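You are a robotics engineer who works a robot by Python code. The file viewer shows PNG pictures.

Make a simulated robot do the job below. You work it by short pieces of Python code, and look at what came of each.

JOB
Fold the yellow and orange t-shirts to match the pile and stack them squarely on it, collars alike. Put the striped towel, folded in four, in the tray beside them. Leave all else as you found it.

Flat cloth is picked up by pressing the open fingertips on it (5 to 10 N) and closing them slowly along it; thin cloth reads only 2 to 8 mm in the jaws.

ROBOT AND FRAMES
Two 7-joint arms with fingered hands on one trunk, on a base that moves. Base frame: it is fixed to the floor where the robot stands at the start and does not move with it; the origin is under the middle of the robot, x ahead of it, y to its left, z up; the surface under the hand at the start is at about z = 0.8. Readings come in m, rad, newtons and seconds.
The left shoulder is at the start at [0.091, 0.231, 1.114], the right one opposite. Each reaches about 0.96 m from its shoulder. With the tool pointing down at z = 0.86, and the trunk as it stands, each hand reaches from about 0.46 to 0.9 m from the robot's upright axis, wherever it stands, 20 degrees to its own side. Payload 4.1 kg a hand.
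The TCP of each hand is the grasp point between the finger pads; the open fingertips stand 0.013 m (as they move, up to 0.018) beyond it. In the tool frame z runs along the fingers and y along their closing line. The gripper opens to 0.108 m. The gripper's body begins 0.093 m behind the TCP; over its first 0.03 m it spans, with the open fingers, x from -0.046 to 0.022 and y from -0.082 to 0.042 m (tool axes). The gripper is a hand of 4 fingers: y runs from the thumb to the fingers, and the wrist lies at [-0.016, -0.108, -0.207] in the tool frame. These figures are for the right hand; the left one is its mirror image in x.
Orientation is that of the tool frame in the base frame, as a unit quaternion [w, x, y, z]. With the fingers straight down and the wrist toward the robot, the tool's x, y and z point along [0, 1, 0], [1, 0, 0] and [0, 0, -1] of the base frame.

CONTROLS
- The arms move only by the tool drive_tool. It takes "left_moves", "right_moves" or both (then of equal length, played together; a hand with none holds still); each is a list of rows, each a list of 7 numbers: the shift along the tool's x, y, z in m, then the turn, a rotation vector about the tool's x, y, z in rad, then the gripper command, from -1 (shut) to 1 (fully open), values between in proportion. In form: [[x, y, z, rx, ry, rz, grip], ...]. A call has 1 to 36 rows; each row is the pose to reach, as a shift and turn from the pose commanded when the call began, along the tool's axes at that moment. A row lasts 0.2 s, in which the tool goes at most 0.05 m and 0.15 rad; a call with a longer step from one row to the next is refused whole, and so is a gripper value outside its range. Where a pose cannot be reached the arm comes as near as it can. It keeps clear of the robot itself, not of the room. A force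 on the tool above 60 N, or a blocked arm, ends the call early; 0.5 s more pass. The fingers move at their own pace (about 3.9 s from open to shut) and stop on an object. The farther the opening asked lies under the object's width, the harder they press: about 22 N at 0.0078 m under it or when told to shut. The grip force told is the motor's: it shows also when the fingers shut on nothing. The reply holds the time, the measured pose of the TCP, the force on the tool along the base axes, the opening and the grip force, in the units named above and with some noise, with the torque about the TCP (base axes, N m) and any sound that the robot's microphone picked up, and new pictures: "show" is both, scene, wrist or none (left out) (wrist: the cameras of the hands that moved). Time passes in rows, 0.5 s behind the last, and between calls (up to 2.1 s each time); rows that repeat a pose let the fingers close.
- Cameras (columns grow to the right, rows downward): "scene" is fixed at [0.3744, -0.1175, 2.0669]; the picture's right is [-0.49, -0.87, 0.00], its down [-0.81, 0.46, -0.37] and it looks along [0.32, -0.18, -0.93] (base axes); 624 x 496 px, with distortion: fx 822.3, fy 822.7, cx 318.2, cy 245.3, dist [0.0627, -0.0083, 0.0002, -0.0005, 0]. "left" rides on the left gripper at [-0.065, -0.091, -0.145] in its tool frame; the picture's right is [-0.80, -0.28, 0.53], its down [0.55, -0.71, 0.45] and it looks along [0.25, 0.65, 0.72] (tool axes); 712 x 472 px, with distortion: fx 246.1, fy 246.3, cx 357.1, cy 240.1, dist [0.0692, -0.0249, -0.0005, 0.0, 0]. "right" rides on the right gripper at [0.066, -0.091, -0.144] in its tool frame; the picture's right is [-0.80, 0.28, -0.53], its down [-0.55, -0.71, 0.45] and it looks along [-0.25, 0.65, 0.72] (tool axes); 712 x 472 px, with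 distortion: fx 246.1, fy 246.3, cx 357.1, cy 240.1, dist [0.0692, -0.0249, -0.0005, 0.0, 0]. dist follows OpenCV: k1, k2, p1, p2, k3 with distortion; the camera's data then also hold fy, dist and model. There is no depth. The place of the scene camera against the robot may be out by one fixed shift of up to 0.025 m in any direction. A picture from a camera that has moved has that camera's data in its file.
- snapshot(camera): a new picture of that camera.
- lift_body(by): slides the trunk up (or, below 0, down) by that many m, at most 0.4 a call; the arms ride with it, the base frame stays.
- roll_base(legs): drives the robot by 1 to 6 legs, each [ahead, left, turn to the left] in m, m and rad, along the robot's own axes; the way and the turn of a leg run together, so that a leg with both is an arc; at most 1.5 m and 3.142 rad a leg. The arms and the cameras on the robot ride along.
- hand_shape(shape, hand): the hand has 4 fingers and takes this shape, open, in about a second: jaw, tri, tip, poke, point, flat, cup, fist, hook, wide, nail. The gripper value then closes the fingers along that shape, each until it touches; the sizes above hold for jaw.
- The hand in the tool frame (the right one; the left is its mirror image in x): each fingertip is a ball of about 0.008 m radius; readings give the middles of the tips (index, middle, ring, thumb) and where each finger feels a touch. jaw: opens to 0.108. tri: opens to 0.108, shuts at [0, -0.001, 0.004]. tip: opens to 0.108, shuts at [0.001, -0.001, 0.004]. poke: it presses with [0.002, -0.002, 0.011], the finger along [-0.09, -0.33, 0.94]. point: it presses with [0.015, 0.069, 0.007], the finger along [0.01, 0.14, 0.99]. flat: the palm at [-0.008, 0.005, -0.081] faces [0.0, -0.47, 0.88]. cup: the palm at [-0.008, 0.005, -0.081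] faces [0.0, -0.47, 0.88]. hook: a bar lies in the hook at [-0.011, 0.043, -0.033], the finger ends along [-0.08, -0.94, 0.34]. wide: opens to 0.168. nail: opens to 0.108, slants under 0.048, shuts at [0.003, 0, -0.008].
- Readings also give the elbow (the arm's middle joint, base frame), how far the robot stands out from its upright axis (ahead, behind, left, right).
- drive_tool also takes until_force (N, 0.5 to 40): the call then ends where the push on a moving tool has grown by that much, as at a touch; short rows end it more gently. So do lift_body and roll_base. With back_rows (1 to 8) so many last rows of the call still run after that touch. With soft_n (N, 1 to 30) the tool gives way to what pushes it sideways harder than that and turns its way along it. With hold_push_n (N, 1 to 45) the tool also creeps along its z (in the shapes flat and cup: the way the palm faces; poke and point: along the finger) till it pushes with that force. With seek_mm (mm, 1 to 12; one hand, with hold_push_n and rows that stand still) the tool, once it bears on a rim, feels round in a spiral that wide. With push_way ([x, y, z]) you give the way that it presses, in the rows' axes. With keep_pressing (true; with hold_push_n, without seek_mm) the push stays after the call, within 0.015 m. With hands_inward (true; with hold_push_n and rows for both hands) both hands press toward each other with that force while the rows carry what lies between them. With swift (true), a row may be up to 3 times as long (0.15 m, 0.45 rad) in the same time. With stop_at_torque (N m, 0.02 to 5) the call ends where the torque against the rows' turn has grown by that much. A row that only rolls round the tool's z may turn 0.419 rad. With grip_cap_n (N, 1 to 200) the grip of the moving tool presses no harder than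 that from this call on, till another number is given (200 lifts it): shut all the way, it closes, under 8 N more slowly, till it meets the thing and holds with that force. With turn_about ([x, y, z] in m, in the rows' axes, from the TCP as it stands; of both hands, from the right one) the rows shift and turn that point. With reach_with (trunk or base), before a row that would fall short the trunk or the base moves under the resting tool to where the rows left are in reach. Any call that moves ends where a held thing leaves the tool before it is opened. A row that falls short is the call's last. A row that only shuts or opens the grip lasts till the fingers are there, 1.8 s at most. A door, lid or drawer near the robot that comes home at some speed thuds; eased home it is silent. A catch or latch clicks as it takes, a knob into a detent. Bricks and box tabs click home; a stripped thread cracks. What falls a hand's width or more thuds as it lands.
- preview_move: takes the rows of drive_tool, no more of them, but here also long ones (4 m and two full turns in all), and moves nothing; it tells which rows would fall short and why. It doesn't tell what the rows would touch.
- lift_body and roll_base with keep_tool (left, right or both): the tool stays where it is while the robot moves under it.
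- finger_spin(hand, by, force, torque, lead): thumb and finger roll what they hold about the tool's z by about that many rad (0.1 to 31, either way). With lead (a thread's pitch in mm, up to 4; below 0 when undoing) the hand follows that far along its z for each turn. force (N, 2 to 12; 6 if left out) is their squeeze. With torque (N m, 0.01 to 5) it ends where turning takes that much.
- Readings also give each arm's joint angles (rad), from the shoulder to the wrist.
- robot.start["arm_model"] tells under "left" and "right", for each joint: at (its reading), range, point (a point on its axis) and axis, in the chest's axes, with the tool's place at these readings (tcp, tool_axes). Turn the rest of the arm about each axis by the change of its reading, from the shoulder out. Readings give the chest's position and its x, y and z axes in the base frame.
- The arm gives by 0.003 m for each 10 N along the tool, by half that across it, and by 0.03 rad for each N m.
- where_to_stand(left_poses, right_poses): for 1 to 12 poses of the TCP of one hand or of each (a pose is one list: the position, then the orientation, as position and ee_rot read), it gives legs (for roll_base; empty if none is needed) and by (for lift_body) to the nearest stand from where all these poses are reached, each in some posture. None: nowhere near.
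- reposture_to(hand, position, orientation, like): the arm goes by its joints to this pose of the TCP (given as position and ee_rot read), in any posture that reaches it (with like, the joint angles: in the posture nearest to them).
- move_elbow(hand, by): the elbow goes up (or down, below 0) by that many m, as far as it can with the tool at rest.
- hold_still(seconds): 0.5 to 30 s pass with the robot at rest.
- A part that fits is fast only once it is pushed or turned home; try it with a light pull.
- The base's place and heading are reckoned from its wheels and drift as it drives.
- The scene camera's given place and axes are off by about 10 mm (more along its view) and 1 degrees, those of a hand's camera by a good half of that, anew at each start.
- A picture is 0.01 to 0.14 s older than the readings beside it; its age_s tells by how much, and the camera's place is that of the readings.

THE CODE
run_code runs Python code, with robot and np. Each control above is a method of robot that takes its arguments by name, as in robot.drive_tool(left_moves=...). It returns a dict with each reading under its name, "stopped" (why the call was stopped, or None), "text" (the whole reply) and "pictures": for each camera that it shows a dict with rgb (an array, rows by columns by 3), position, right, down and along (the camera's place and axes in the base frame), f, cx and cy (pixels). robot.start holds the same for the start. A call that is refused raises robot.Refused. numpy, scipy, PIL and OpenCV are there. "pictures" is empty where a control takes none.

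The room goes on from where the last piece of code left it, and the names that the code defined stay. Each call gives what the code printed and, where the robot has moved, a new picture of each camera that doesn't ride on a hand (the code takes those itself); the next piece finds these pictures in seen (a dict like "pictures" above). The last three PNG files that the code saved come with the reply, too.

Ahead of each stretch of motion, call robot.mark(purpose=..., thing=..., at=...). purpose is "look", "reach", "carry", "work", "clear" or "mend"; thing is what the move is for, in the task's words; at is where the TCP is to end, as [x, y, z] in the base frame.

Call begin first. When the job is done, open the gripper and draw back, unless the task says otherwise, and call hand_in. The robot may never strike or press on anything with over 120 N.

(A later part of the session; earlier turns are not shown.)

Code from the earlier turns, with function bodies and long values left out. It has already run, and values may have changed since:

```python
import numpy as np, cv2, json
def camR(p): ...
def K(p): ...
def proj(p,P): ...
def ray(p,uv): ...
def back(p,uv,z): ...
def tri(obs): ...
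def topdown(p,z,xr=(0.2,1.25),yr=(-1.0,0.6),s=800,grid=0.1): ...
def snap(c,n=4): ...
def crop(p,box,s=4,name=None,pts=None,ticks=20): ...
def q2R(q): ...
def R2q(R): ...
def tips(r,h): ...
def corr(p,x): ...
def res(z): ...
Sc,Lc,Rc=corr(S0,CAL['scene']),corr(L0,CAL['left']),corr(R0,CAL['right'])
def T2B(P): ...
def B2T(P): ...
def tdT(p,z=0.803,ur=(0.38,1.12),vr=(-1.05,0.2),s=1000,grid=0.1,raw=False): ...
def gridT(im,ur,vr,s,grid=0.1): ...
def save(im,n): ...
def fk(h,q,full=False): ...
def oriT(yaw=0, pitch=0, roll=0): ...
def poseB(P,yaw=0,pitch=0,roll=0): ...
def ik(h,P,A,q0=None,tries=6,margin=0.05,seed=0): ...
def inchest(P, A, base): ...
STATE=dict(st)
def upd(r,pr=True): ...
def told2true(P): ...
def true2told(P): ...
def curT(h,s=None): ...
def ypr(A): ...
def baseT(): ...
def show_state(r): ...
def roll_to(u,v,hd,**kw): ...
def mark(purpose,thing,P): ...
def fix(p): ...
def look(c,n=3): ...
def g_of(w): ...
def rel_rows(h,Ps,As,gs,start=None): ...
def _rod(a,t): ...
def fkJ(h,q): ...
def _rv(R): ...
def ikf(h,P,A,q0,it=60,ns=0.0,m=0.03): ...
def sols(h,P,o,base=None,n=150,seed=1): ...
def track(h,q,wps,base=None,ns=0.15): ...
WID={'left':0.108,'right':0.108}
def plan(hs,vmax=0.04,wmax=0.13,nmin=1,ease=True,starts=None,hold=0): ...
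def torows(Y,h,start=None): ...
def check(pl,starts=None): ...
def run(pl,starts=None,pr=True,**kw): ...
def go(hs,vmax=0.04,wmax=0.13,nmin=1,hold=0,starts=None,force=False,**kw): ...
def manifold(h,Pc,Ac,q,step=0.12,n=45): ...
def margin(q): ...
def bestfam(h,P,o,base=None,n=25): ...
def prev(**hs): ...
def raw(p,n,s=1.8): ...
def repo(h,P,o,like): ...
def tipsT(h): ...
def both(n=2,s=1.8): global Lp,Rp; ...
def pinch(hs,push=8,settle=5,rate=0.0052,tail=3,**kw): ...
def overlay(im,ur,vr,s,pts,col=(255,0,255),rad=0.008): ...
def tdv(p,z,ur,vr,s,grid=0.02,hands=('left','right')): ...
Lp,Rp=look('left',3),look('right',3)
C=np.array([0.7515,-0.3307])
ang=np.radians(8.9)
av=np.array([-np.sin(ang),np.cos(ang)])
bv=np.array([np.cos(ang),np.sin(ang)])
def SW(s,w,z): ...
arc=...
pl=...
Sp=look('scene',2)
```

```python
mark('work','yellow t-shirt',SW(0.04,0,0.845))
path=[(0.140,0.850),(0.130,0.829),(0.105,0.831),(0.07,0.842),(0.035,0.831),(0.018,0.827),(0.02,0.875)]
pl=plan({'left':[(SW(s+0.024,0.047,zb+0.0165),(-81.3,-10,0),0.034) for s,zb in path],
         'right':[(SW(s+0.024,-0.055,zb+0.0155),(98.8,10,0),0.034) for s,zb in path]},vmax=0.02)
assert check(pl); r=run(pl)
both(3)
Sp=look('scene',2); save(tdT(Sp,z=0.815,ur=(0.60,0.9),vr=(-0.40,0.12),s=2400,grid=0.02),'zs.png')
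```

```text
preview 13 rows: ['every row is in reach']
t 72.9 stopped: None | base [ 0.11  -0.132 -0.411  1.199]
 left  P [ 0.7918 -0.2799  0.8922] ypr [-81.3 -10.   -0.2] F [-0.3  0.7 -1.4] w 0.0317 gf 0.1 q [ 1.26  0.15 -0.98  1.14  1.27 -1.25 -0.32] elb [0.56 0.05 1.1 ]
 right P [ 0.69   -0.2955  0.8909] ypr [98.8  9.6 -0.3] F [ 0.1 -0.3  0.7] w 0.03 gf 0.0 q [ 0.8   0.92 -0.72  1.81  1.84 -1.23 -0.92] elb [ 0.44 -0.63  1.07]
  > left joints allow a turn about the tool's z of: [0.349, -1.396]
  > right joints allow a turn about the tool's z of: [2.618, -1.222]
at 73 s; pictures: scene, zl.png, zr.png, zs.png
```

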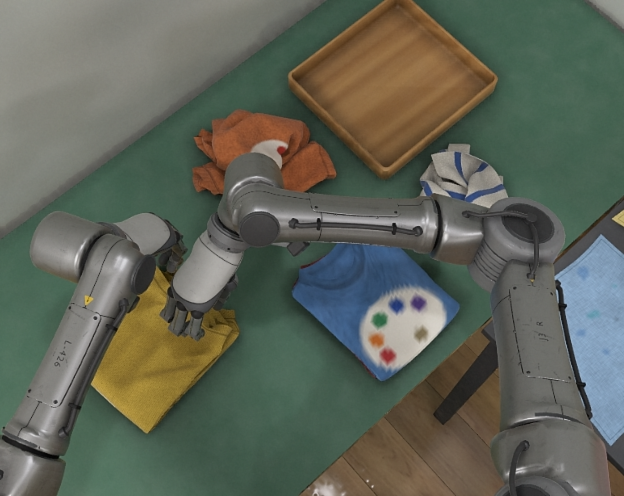

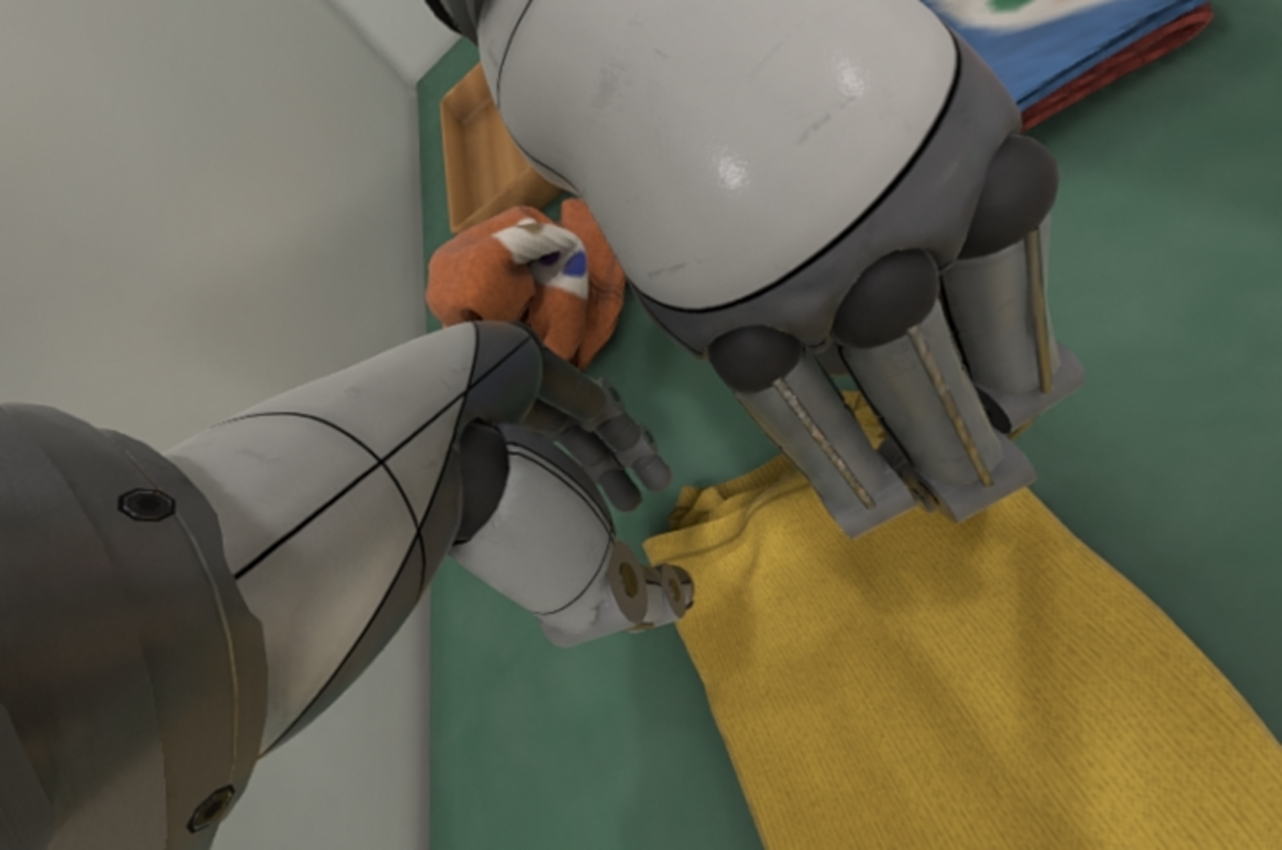

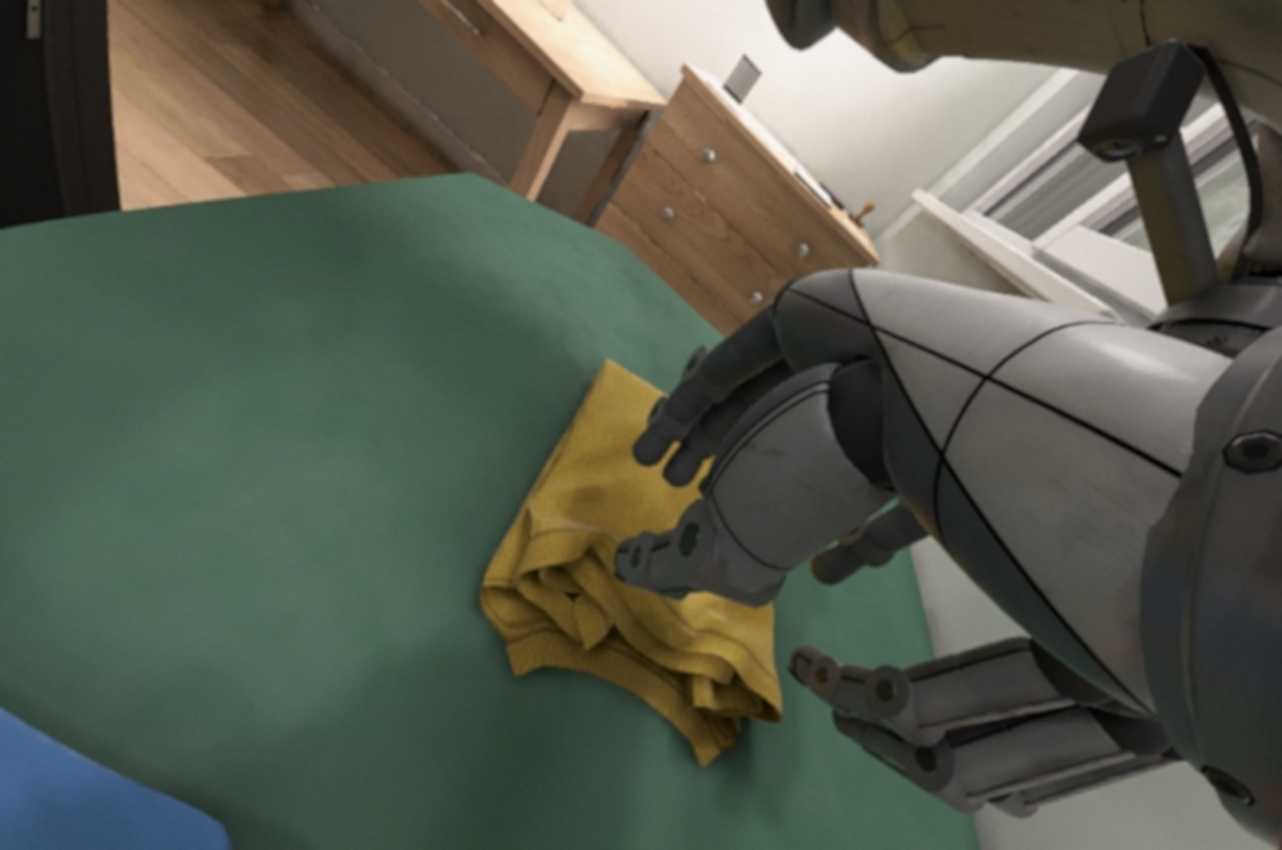

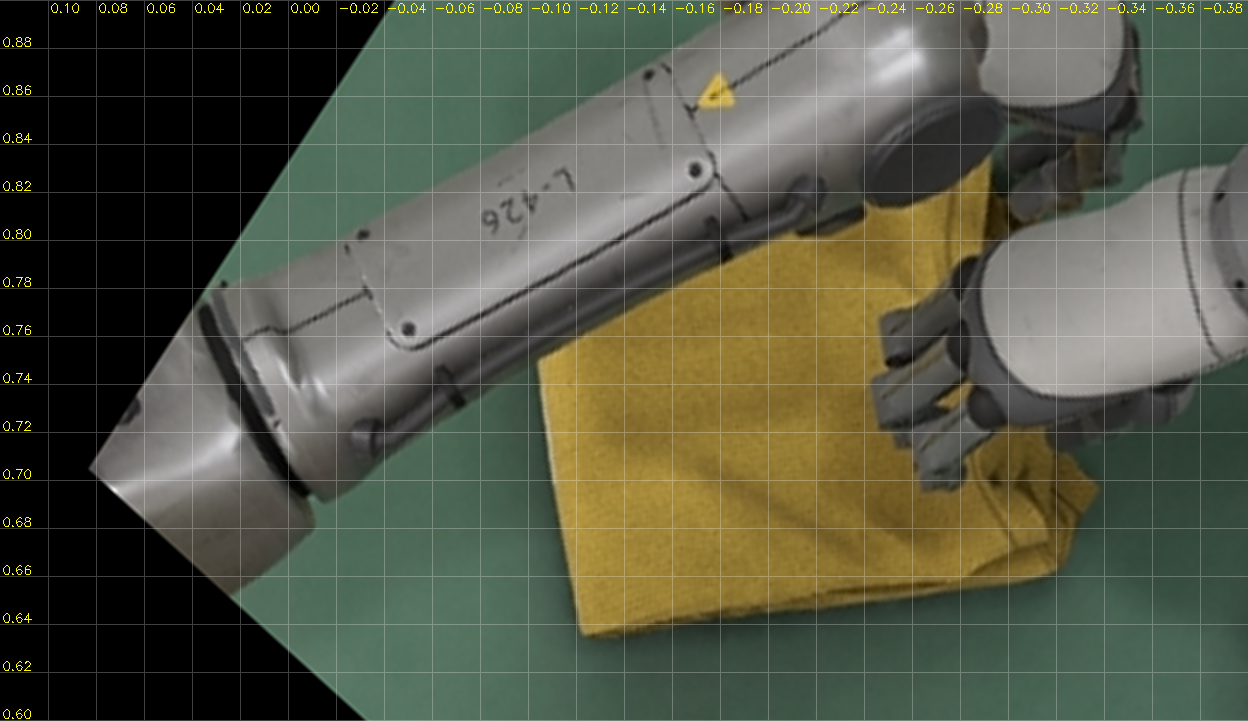

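```python
def segd(a,b,c,d):
    u=b-a;v=d-c;w=a-c;A=u@u;B=u@v;Cc=v@v;D=u@w;E=v@w;den=A*Cc-B*B
    s=np.clip((B*E-Cc*D)/den,0,1) if den>1e-12 else 0.
    t=np.clip((B*s+E)/Cc,0,1) if Cc>1e-12 else 0.
    s=np.clip((B*t-D)/A,0,1) if A>1e-12 else 0.
    return np.linalg.norm(w+s*u-t*v)
def caps(h,q):
    P,A,J,p=fkJ(h,q); a5=J[3:,4]; fe=p[4]+a5*((p[5]-p[4])@a5); sx=1 if h=='right' else -1
    T=lambda x,y,z:P+A@np.array([x*sx,y,z])
    return [(p[1],p[3],.058),(p[3],p[4],.055),(p[4],fe,.043),(fe,p[5],.045),(p[5]-J[3:,6]*(-0.03 if (p[6]-p[5])@J[3:,6]<0 else 0.03),p[6],.043),(p[6],T(-.012,-.0,-.09),.036),(T(-.012,0.02,-.08),T(-.01,0.03,-.03),.032),(T(-.005,-.04,-.07),T(0,-.015,-.005),.014),(T(.066,-.091,-.144),T(.03,-.085,-.165),.02)]
def clear(ql,qr): return min(segd(a,b,c,d)-r1-r2 for a,b,r1 in caps('left',ql) for c,d,r2 in caps('right',qr))
def sim(legs,q0=None,pr=True,ns=0.1):
    """legs: list of (base, {'left':(P,o),'right':(P,o)}); a change of base rides the arms along"""
    q={h:np.array((q0 or {}).get(h,STATE[h+'_joint angles'])) for h in('left','right')}; out=[]
    for b,d in legs:
        s=''
        for h in q:
            if h in d:
                w,qs=track(h,q[h],[d[h]],base=np.array(b,float),ns=ns); q[h]=qs[0][0]; s+=f" {h[0]} err {w:.3f} m {margin(q[h]):.2f} {np.round(q[h],1)} ez {qs[0][2][3][2]+b[3]:.2f} |"
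        if pr: print(s,'clr %.3f'%clear(q['left'],q['right']))
    return q
print('clearance now',clear(np.array(STATE['left_joint angles']),np.array(STATE['right_joint angles'])))
def pair(c,ang,z,hw,yl,yr,pl=0,pr=0):
    # c centre, ang: direction (deg) of the fingers-outside line; left hand on its left
    n=np.array([-np.sin(np.radians(ang)),np.cos(np.radians(ang))]); c=np.array(c)
    return {'left':(list(c+hw*n)+[z],(ang+yl,pl,0)),'right':(list(c-hw*n)+[z],(ang+yr,pr,0))}
b0=tuple(baseT()); c0=SW(0.20,0.003,0)[:2]; c1=SW(0.08,0.003,0)[:2]
print('mixed')
for b1 in [(0.05,-0.24,-25,1.2),(0.08,-0.18,-35,1.2),(0.02,-0.24,-15,1.2)]:
    print(b1)
    sim([(b0,pair(c0,99,0.815,0.055,-180,0)),(b0,pair(c1,99,1.07,0.055,-180,0)),(b1,pair((0.72,-0.42),40,1.09,0.055,-180,0)),(b1,pair((0.68,-0.51),2,1.06,0.055,-180,0)),(b1,pair((0.47,-0.515),2,0.86,0.055,-180,0,-20,20))])
print('same')
for b0_,b1 in [(b0,(0.0,-0.2,-10,1.2)),((0.1,-0.25,20,1.2),(0.0,-0.2,-10,1.2))]:
    sim([(b0_,pair(c0,99,0.815,0.06,-25,25)),(b0_,pair(c1,99,1.07,0.06,-25,25)),(b1,pair((0.68,-0.51),2,1.06,0.06,-25,25)),(b1,pair((0.47,-0.515),2,0.86,0.06,-25,25,20,20))]); print()
```

```text
clearance now 0.031335790421462596
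mixed
(0.05, -0.24, -25, 1.2)
 l err 0.000 m 0.64 [ 0.8  0.6 -1.   1.9  1.1 -1.1 -0.2] ez 1.00 | r err 0.000 m 0.81 [ 1.1  0.4 -1.   1.2  1.6 -1.2 -0.9] ez 1.05 | clr 0.038
 l err 0.000 m 0.73 [ 1.3  0.5 -0.9  1.8  1.4 -1.3  0.1] ez 1.16 | r err 0.000 m 0.50 [ 1.3  0.7 -0.8  1.4  1.9 -1.5 -0.8] ez 1.19 | clr 0.038
 l err 0.000 m 0.35 [ 1.3  0.8 -0.8  1.5  2.  -1.7 -1. ] ez 1.20 | r err 0.000 m 0.83 [ 1.5  0.4 -1.   1.3  1.5 -1.2 -0. ] ez 1.23 | clr 0.038
 l err 0.000 m 0.06 [ 1.5  0.5 -1.   1.   2.1 -1.9 -1.7] ez 1.23 | r err 0.000 m 0.75 [ 1.4  0.7 -1.1  1.8  1.1 -1.2  0.9] ez 1.21 | clr 0.038
 l err 0.000 m 0.55 [ 1.4  0.5 -1.4  2.   1.6 -1.3 -1. ] ez 1.16 | r err 0.000 m 0.22 [ 0.6  1.  -1.2  2.3 -0.1 -1.   1.3] ez 1.03 | clr 0.038
(0.08, -0.18, -35, 1.2)
 l err 0.000 m 0.64 [ 0.8  0.6 -1.   1.9  1.1 -1.1 -0.2] ez 1.00 | r err 0.000 m 0.81 [ 1.1  0.4 -1.   1.2  1.6 -1.2 -0.9] ez 1.05 | clr 0.038
 l err 0.000 m 0.73 [ 1.3  0.5 -0.9  1.8  1.4 -1.3  0.1] ez 1.16 | r err 0.000 m 0.50 [ 1.3  0.7 -0.8  1.4  1.9 -1.5 -0.8] ez 1.19 | clr 0.038
 l err 0.000 m 0.45 [ 1.2  1.  -0.7  1.7  2.  -1.6 -0.8] ez 1.20 | r err 0.000 m 0.70 [ 1.6  0.3 -1.   1.1  1.6 -1.2 -0.2] ez 1.23 | clr 0.038
 l err 0.000 m 0.14 [ 1.4  0.7 -0.9  1.2  2.1 -1.9 -1.5] ez 1.22 | r err 0.000 m 0.86 [ 1.4  0.6 -1.2  1.6  1.1 -1.1  0.7] ez 1.21 | clr 0.038
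 l err 0.000 m 0.53 [ 1.3  0.6 -1.4  2.   1.6 -1.3 -0.9] ez 1.14 | r err 0.000 m 0.30 [ 0.6  1.  -1.2  2.2  0.1 -0.8  1.1] ez 1.02 | clr 0.038
(0.02, -0.24, -15, 1.2)
 l err 0.000 m 0.64 [ 0.8  0.6 -1.   1.9  1.1 -1.1 -0.2] ez 1.00 | r err 0.000 m 0.81 [ 1.1  0.4 -1.   1.2  1.6 -1.2 -0.9] ez 1.05 | clr 0.038
 l err 0.000 m 0.73 [ 1.3  0.5 -0.9  1.8  1.4 -1.3  0.1] ez 1.16 | r err 0.000 m 0.50 [ 1.3  0.7 -0.8  1.4  1.9 -1.5 -0.8] ez 1.19 | clr 0.038
 l err 0.000 m 0.26 [ 1.5  0.5 -0.8  1.1  2.  -1.7 -1.2] ez 1.22 | r err 0.000 m 0.85 [ 1.4  0.6 -1.   1.3  1.5 -1.2  0. ] ez 1.22 | clr 0.038
 l err 0.041 m 0.03 [ 1.8  0.  -1.   0.2  1.9 -2.  -2.1] ez 1.26 | r err 0.000 m 0.70 [ 1.3  0.9 -1.1  1.8  1.1 -1.2  0.9] ez 1.21 | clr 0.043
 l err 0.126 m 0.03 [ 1.6 -0.4 -1.9  0.1  2.5 -1.8 -2.1] ez 1.14 | r err 0.000 m 0.20 [ 0.4  1.1 -1.1  2.3 -0.2 -1.   1.4] ez 1.05 | clr -0.013
same
 l err 0.002 m 0.03 [ 1.3  0.3 -1.5  1.7  1.2 -2.   3. ] ez 1.10 | r err 0.000 m 0.54 [ 1.2  0.2 -1.   0.8  1.7 -1.5 -1.5] ez 1.09 | clr -0.028
 l err 0.006 m 0.20 [ 2.1  0.1 -1.7  1.4  1.9 -1.8  2.8] ez 1.37 | r err 0.000 m 0.25 [ 1.5  0.6 -0.9  1.1  2.  -1.8 -1.3] ez 1.22 | clr -0.024
 l err 0.000 m 0.81 [ 1.9  0.4 -1.7  1.5  1.2 -1.   1.4] ez 1.33 | r err 0.000 m 0.85 [ 1.3  1.1 -1.1  1.7  1.5 -1.   0.2] ez 1.23 | clr 0.037
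 l err 0.000 m 0.40 [ 1.4  0.2 -1.9  1.9  0.2 -1.6  2.1] ez 1.12 | r err 0.000 m 0.33 [ 0.2  1.3 -0.8  2.2  0.4 -0.3  0.8] ez 1.10 | clr 0.059

 l err 0.000 m 0.04 [ 1.2  0.1 -1.5  1.5  0.9 -2.   2.6] ez 1.07 | r err 0.000 m 0.67 [ 1.   0.6 -0.9  1.2  1.7 -1.3 -1.2] ez 1.06 | clr 0.037
 l err 0.000 m 0.19 [ 2.  -0.  -1.6  1.3  1.7 -1.8  2.6] ez 1.34 | r err 0.000 m 0.39 [ 1.2  1.  -0.8  1.4  2.  -1.6 -1. ] ez 1.20 | clr 0.013
 l err 0.000 m 0.81 [ 1.8  0.4 -1.7  1.5  1.2 -1.   1.4] ez 1.32 | r err 0.000 m 0.85 [ 1.2  1.1 -1.   1.7  1.4 -1.1  0.2] ez 1.21 | clr 0.037
 l err 0.000 m 0.40 [ 1.4  0.2 -1.9  1.9  0.2 -1.6  2.1] ez 1.12 | r err 0.000 m 0.32 [ 0.2  1.3 -0.7  2.2  0.5 -0.4  0.7] ez 1.09 | clr 0.059
at 73 s; pictures: none, as the robot has not moved
```

```python
print('stool feet',B2T(back(Rc,[(125,275),(228,272),(33,288)],0.0)))
mark('reach','yellow t-shirt',SW(0.205,0,0.82))
pl=plan({'left':[([0.76,-0.13,0.90],(-80,0,0),0.032),([0.685,-0.085,0.89],(-77,6,0),0.032),(SW(0.205,-0.052,0.853),(-76,11,0),0.032)],
         'right':[([0.72,-0.30,0.893],(99,4,0),0.032),([0.785,-0.23,0.888],(99,-3,0),0.032),(SW(0.205,0.056,0.853),(99,-8,0),0.032)]},vmax=0.04)
assert check(pl); r=run(pl)
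both(3)
a=tdv(Lp,0.812,(0.61,0.83),(-0.26,-0.06),3000); b=tdv(Rp,0.812,(0.61,0.83),(-0.26,-0.06),3000)
save(np.hstack([a[:660,:600],b[:660,:600]]),'z2.png')
```

```text
stool feet [[ 0.5586 -0.2254  0.    ]
 [ 0.6765 -0.5169  0.    ]
 [ 0.4524 -0.0538  0.    ]]
preview 11 rows: ['every row is in reach']
t 76.2 stopped: None | base [ 0.11  -0.132 -0.411  1.198]
 left  P [ 0.668  -0.1362  0.8526] ypr [-76.1  11.1  -0.1] F [-0.8  0.8 -0.1] w 0.0314 gf 0.1 q [ 0.67  0.61 -0.83  2.02  1.06 -1.03 -0.14] elb [0.44 0.28 0.97]
 right P [ 0.7756 -0.1188  0.853 ] ypr [98.9 -7.9 -0.2] F [-0.2  0.   1.7] w 0.0307 gf 0.1 q [ 1.14  0.44 -1.02  1.37  1.5  -1.26 -0.72] elb [ 0.55 -0.44  1.08]
  > left joints allow a turn about the tool's z of: [1.396, -1.92]
  > right joints allow a turn about the tool's z of: [1.396, -0.873]
at 76 s; pictures: scene, zl.png, zr.png, z2.png
```

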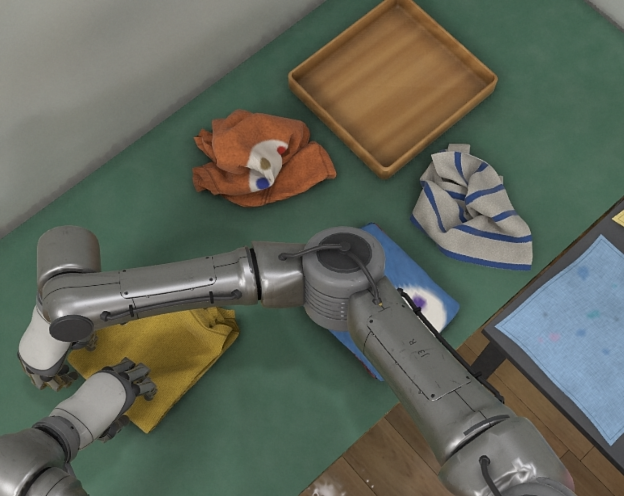

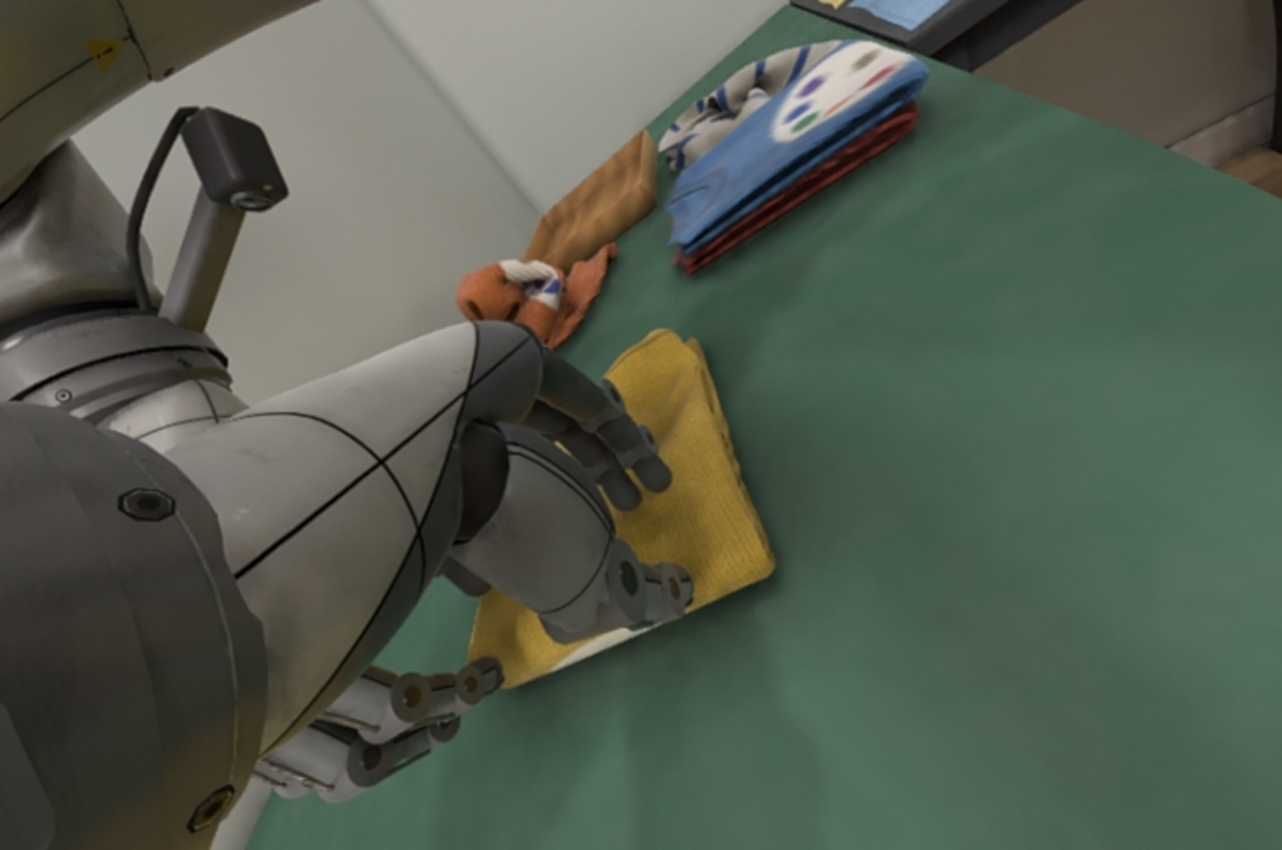

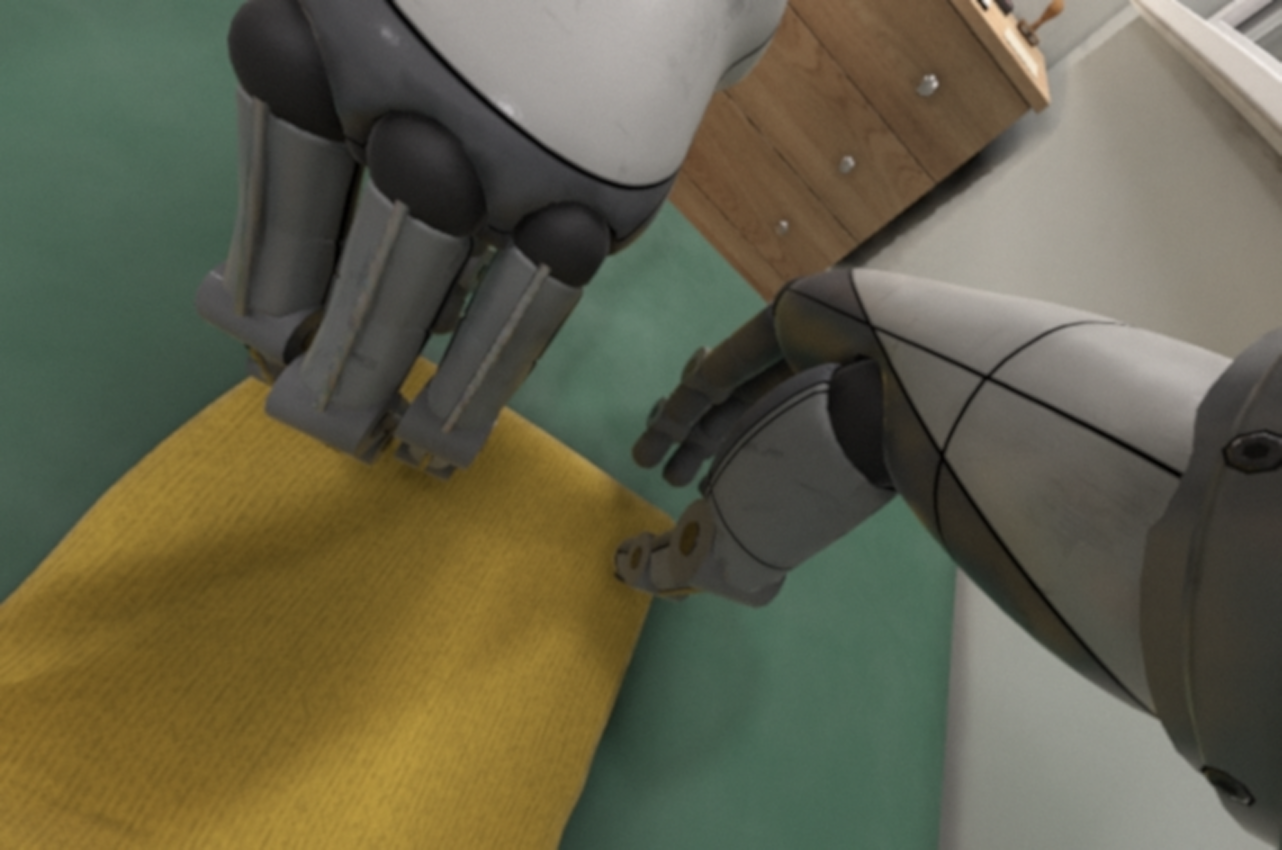

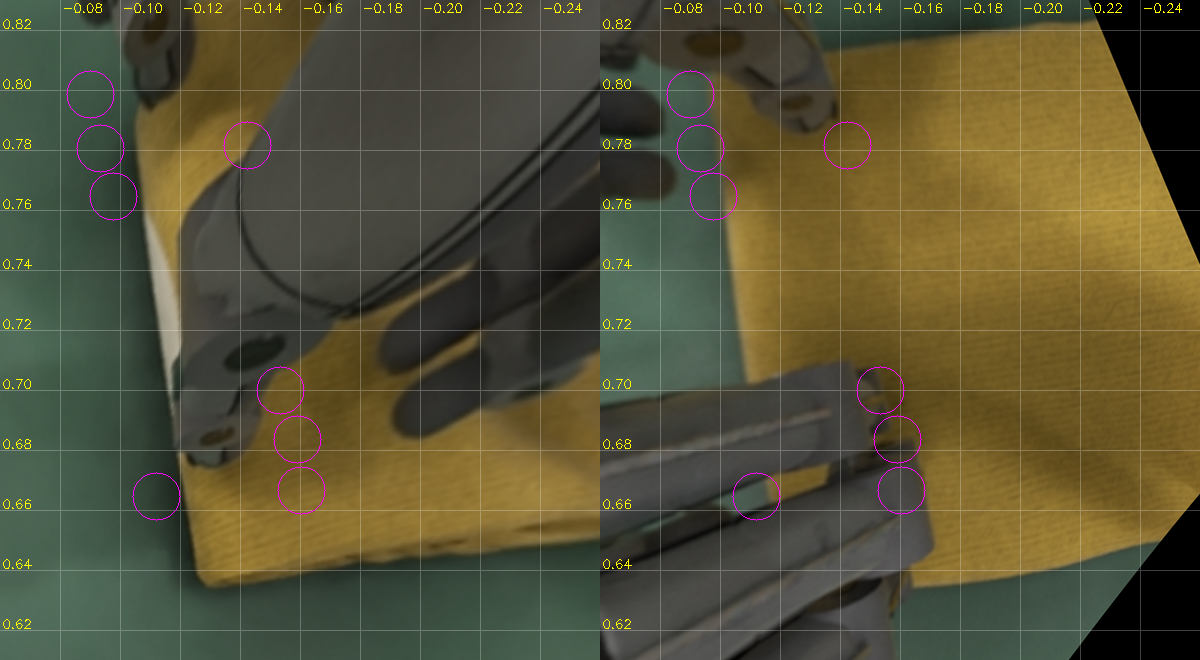

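```python
def pinch(hs,push=8,settle=4,rate=0.0052,tail=3,**kw):
    """hs: hand -> (descent m or table-frame shift, anchor) anchor +1: fingers stay, -1: thumb stays, 0: symmetric"""
    D={h:(np.array([0,0,-v[0]]) if np.isscalar(v[0]) else np.array(v[0],float)) for h,v in hs.items()}
    nd=max(2,int(np.ceil(max(np.linalg.norm(d) for d in D.values())/0.008))); nc=int(np.ceil(max(WID[h] for h in hs)/rate)); a={}
    for h,(dz,an) in hs.items():
        A=curT(h)[1]; d=A.T@D[h]; yh=A[:,1]*[1,1,0]; yh=A.T@(yh/np.linalg.norm(yh))*np.linalg.norm(A[:2,1])
        w0=WID[h]; rows=[list(d*(k+1)/nd)+[0,0,0,g_of(w0)] for k in range(nd)]+[list(d)+[0,0,0,g_of(w0)]]*settle
        for k in range(nc):
            w=max(0,w0-rate*(k+1)); w=0 if w<0.004 else w
            rows.append(list(d+yh*an*(w0-max(w,0.004))/2)+[0,0,0,g_of(w)])
        rows+=[rows[-1][:6]+[-1]]*tail
        a[h+'_moves']=[[float(x) for x in r] for r in rows]; WID[h]=0
    return upd(robot.drive_tool(**a,hold_push_n=push,**kw))
mark('work','yellow t-shirt',SW(0.19,0,0.816))
r=pinch({'left':(0.030,1),'right':(0.030,-1)},settle=3)
both()
```

```text
t 81.1 stopped: None | base [ 0.11  -0.132 -0.411  1.198]
 left  P [ 0.672  -0.1508  0.8188] ypr [-76.2  11.4   0. ] F [0.1 1.3 8.6] w 0.0122 gf 21.7 q [ 0.65  0.56 -0.87  1.93  1.03 -0.98 -0.19] elb [0.44 0.26 0.95]
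 right P [ 0.7772 -0.1335  0.8194] ypr [98.9 -7.9 -0.3] F [-1.  -1.6  8.2] w 0.0 gf 21.9 q [ 1.1   0.43 -1.02  1.33  1.48 -1.24 -0.78] elb [ 0.55 -0.44  1.06]
  > left_mean force: [-0.29, 2.14, 8.2]
  > right_mean force: [-1.02, -1.67, 8.24]
  > left joints allow a turn about the tool's z of: [1.396, -1.92]
  > right joints allow a turn about the tool's z of: [1.396, -0.698]
at 81 s; pictures: scene, zl.png, zr.png
```

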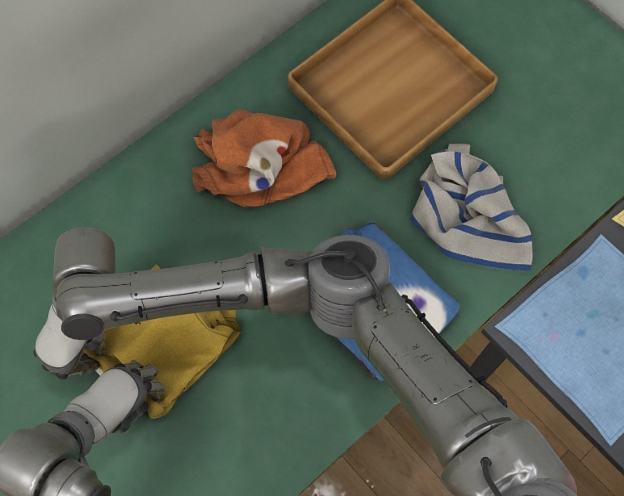

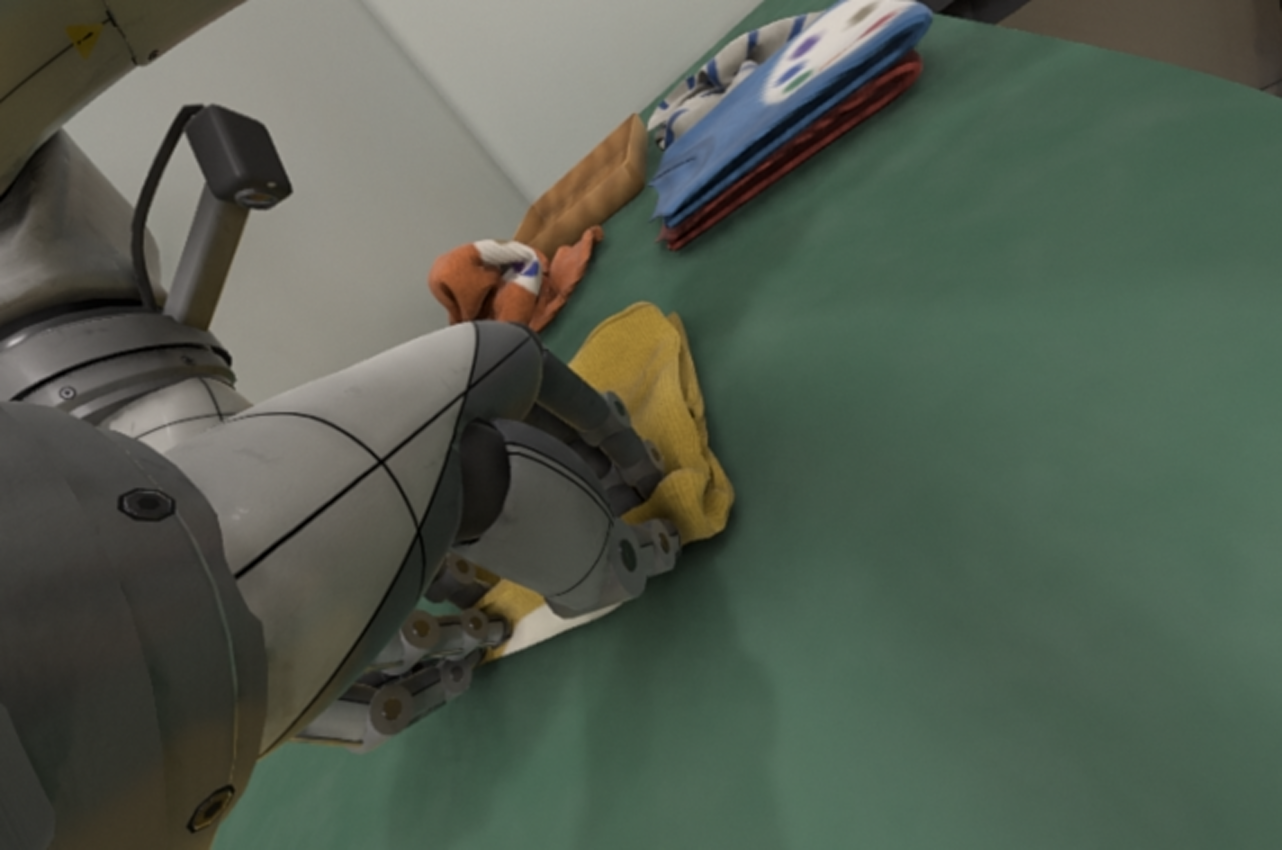

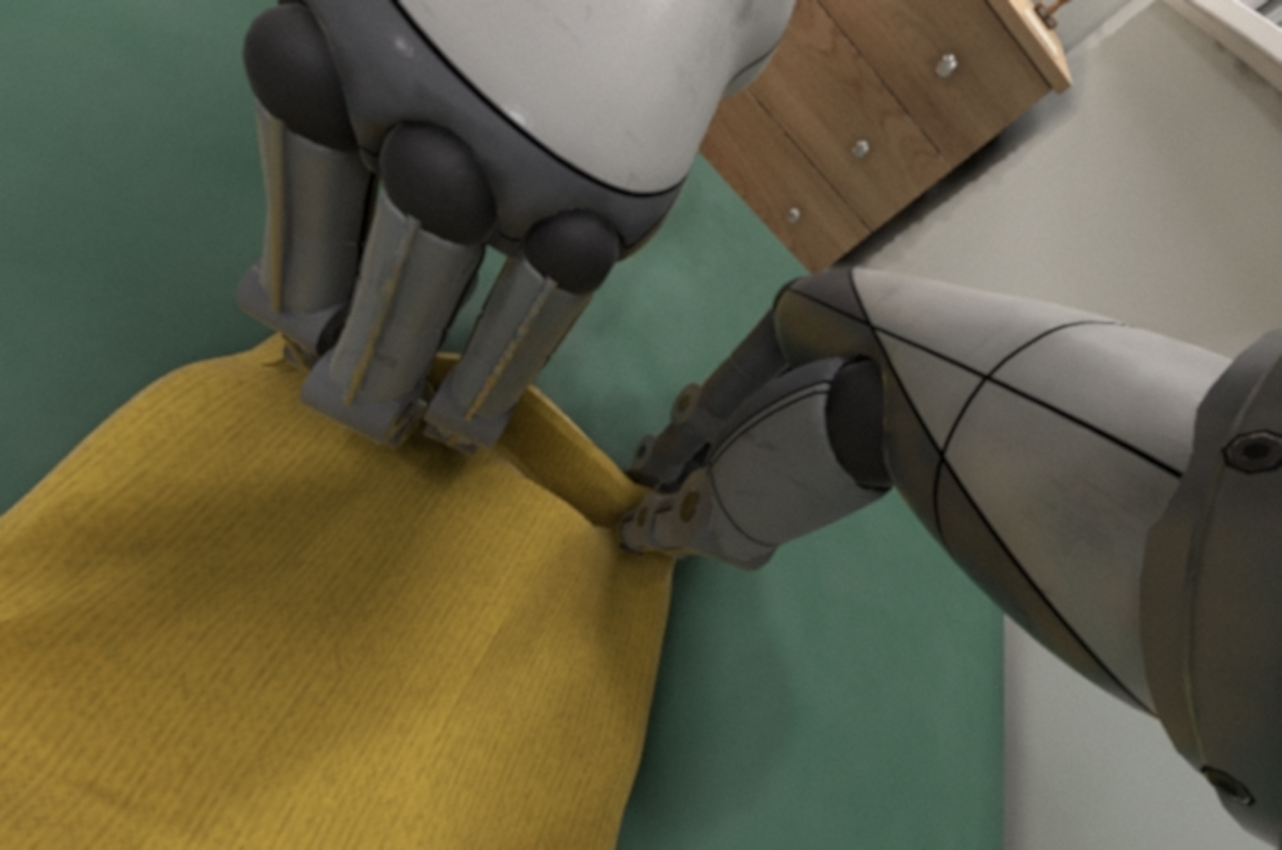

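```python
print(r['text'])
Lp,Rp=look('left',4),look('right',4)
a=crop(Rp,(260,190,440,350),4,None,proj(Rp,T2B(tipsT('right')))); b=crop(Lp,(220,260,400,420),4,None,proj(Lp,T2B(tipsT('right'))))
save(np.hstack([a,b]),'z1.png')
Sp=look('scene',4); crop(Sp,(20,260,260,440),5,'z2.png')
```

```text
t: 81.1
left_position: [0.6887, -0.0018, 0.8188]
left_ee_rot: [0.097, 0.969, 0.226, 0.023]
left_ft_force: [0.1, 1.3, 8.6]
left_mean force: [-0.29, 2.14, 8.2]
left_wrist_torque: [-0.4, 0.1, 0.07]
left_gripper_width: 0.0122
left_finger_force: 21.7
left_shape: jaw
left_fingertips: [[-0.0085, 0.0138, 0.004], [0.0099, 0.0153, 0.0035], [0.0278, 0.0118, 0.001], [-0.0016, -0.007, 0.0008]]
left_joint angles: [0.651, 0.562, -0.867, 1.934, 1.03, -0.979, -0.19]
left_elbow: [0.372, 0.351, 0.951]
right_position: [0.7877, 0.0379, 0.8194]
right_ee_rot: [0.015, -0.185, 0.98, -0.067]
right_ft_force: [-1.0, -1.6, 8.2]
right_mean force: [-1.02, -1.67, 8.24]
right_wrist_torque: [-0.05, -0.08, -0.05]
right_gripper_width: 0.0
right_finger_force: 21.9
right_shape: jaw
right_fingertips: [[0.0086, 0.0044, 0.0056], [-0.0087, 0.0071, 0.0064], [-0.0275, 0.0004, 0.0009], [-0.0001, -0.0133, 0.0055]]
right_joint angles: [1.096, 0.428, -1.025, 1.326, 1.485, -1.236, -0.784]
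right_elbow: [0.628, -0.31, 1.063]
left joints allow a turn about the tool's z of: [1.396, -1.92]
right joints allow a turn about the tool's z of: [1.396, -0.698]
trunk travel left (down, up): [-0.705, 0.235]
robot x, y, heading: [0.136, -0.1055, 0.211]
stands out: [0.75, 0.29, 0.47, 0.38]
chest position: [0.1391, -0.1032, 1.1981]
chest axes: [[0.9775, 0.2108, -0.003], [-0.2108, 0.9775, -0.0004], [0.0028, 0.001, 1.0]]
at 82 s; pictures: z1.png, z2.png
```

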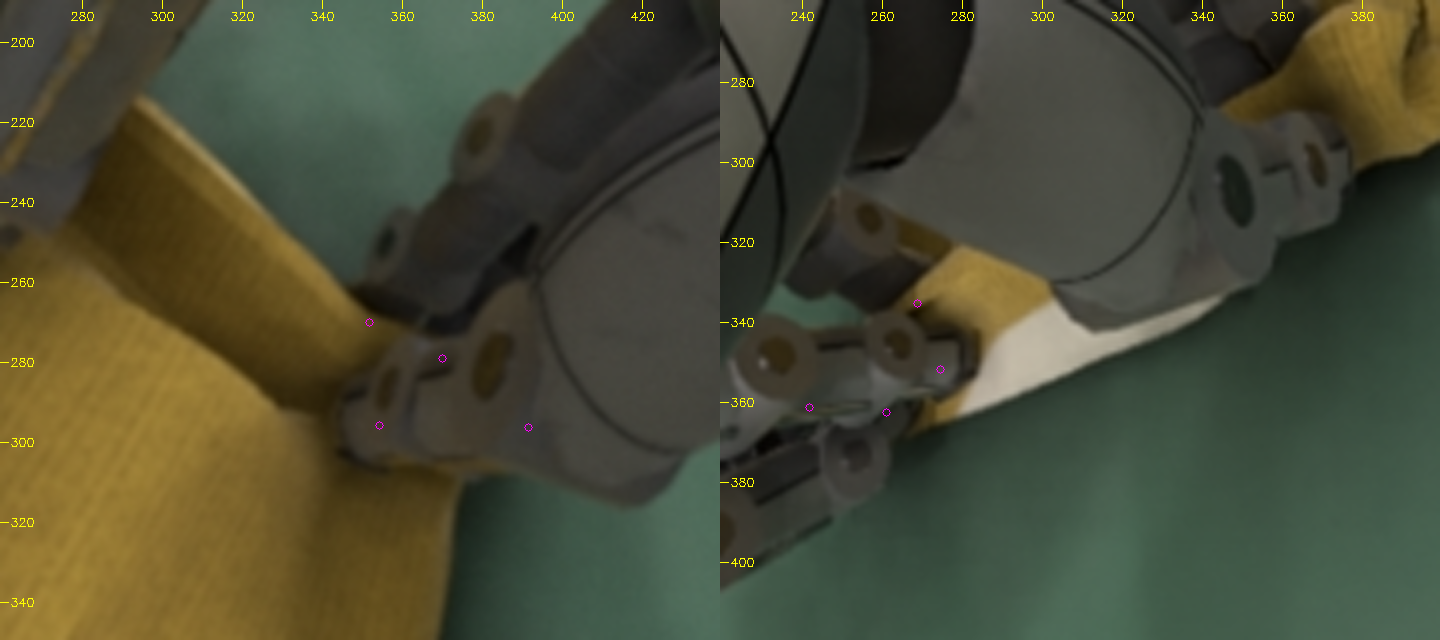

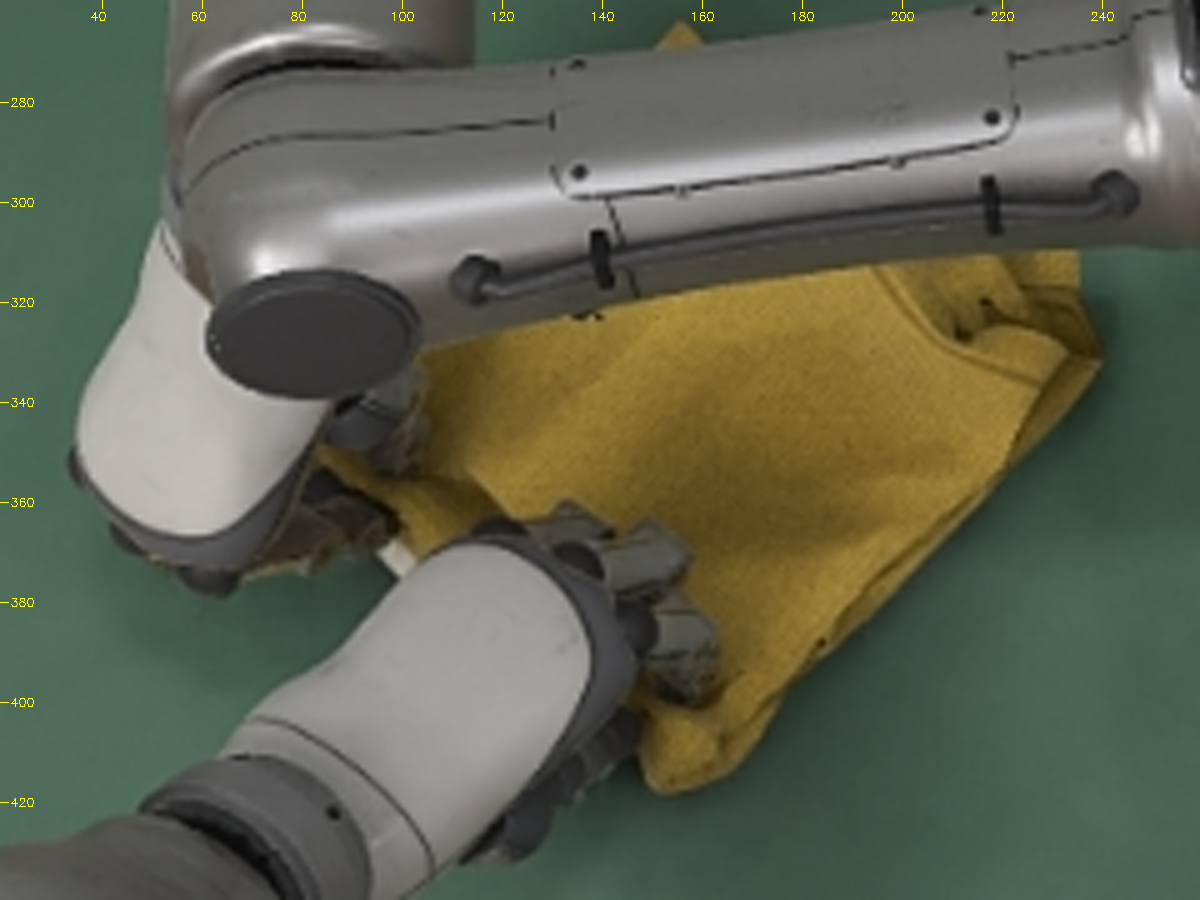

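```python
mark('carry','yellow t-shirt',[0.495,-0.513,0.87])
PL,PR=curT('left')[0],curT('right')[0]
def off(P,ds,z): return [P[0]+ds*av[0],P[1]+ds*av[1],z]
r=go({'left':[(off(PL,-0.008,0.85),(-76,8,0),0),(off(PL,-0.025,0.89),(-76,4,0),0)],
      'right':[(off(PR,-0.008,0.85),(99,-6,0),0),(off(PR,-0.025,0.89),(99,-3,0),0)]},vmax=0.02)
print(STATE['left_fingertips'],STATE['right_fingertips'])
both()
```

```text
preview 5 rows: ['every row is in reach']
t 84.7 stopped: None | base [ 0.11  -0.132 -0.411  1.198]
 left  P [ 0.6756 -0.1759  0.8856] ypr [-75.9   3.8  -0.2] F [0.2 0.8 0.4] w 0.0106 gf 22.0 q [ 0.83  0.52 -0.88  1.97  1.04 -1.19  0.  ] elb [0.49 0.23 0.99]
 right P [ 0.7811 -0.1581  0.8871] ypr [99.  -3.2  0.1] F [-0.9 -0.8  1.5] w 0.0 gf 21.4 q [ 1.12  0.53 -0.92  1.42  1.6  -1.31 -0.78] elb [ 0.55 -0.47  1.09]
  > left joints allow a turn about the tool's z of: [1.396, -1.745]
  > right joints allow a turn about the tool's z of: [1.222, -1.047]
[[-0.0085, 0.0138, 0.004], [0.0092, 0.0129, 0.004], [0.0285, 0.0097, -0.0011], [-0.0016, -0.007, 0.0008]] [[0.0086, 0.0044, 0.0056], [-0.0087, 0.0071, 0.0064], [-0.0275, 0.0004, 0.0009], [0.0007, -0.0113, 0.0047]]
at 85 s; pictures: scene, zl.png, zr.png
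```

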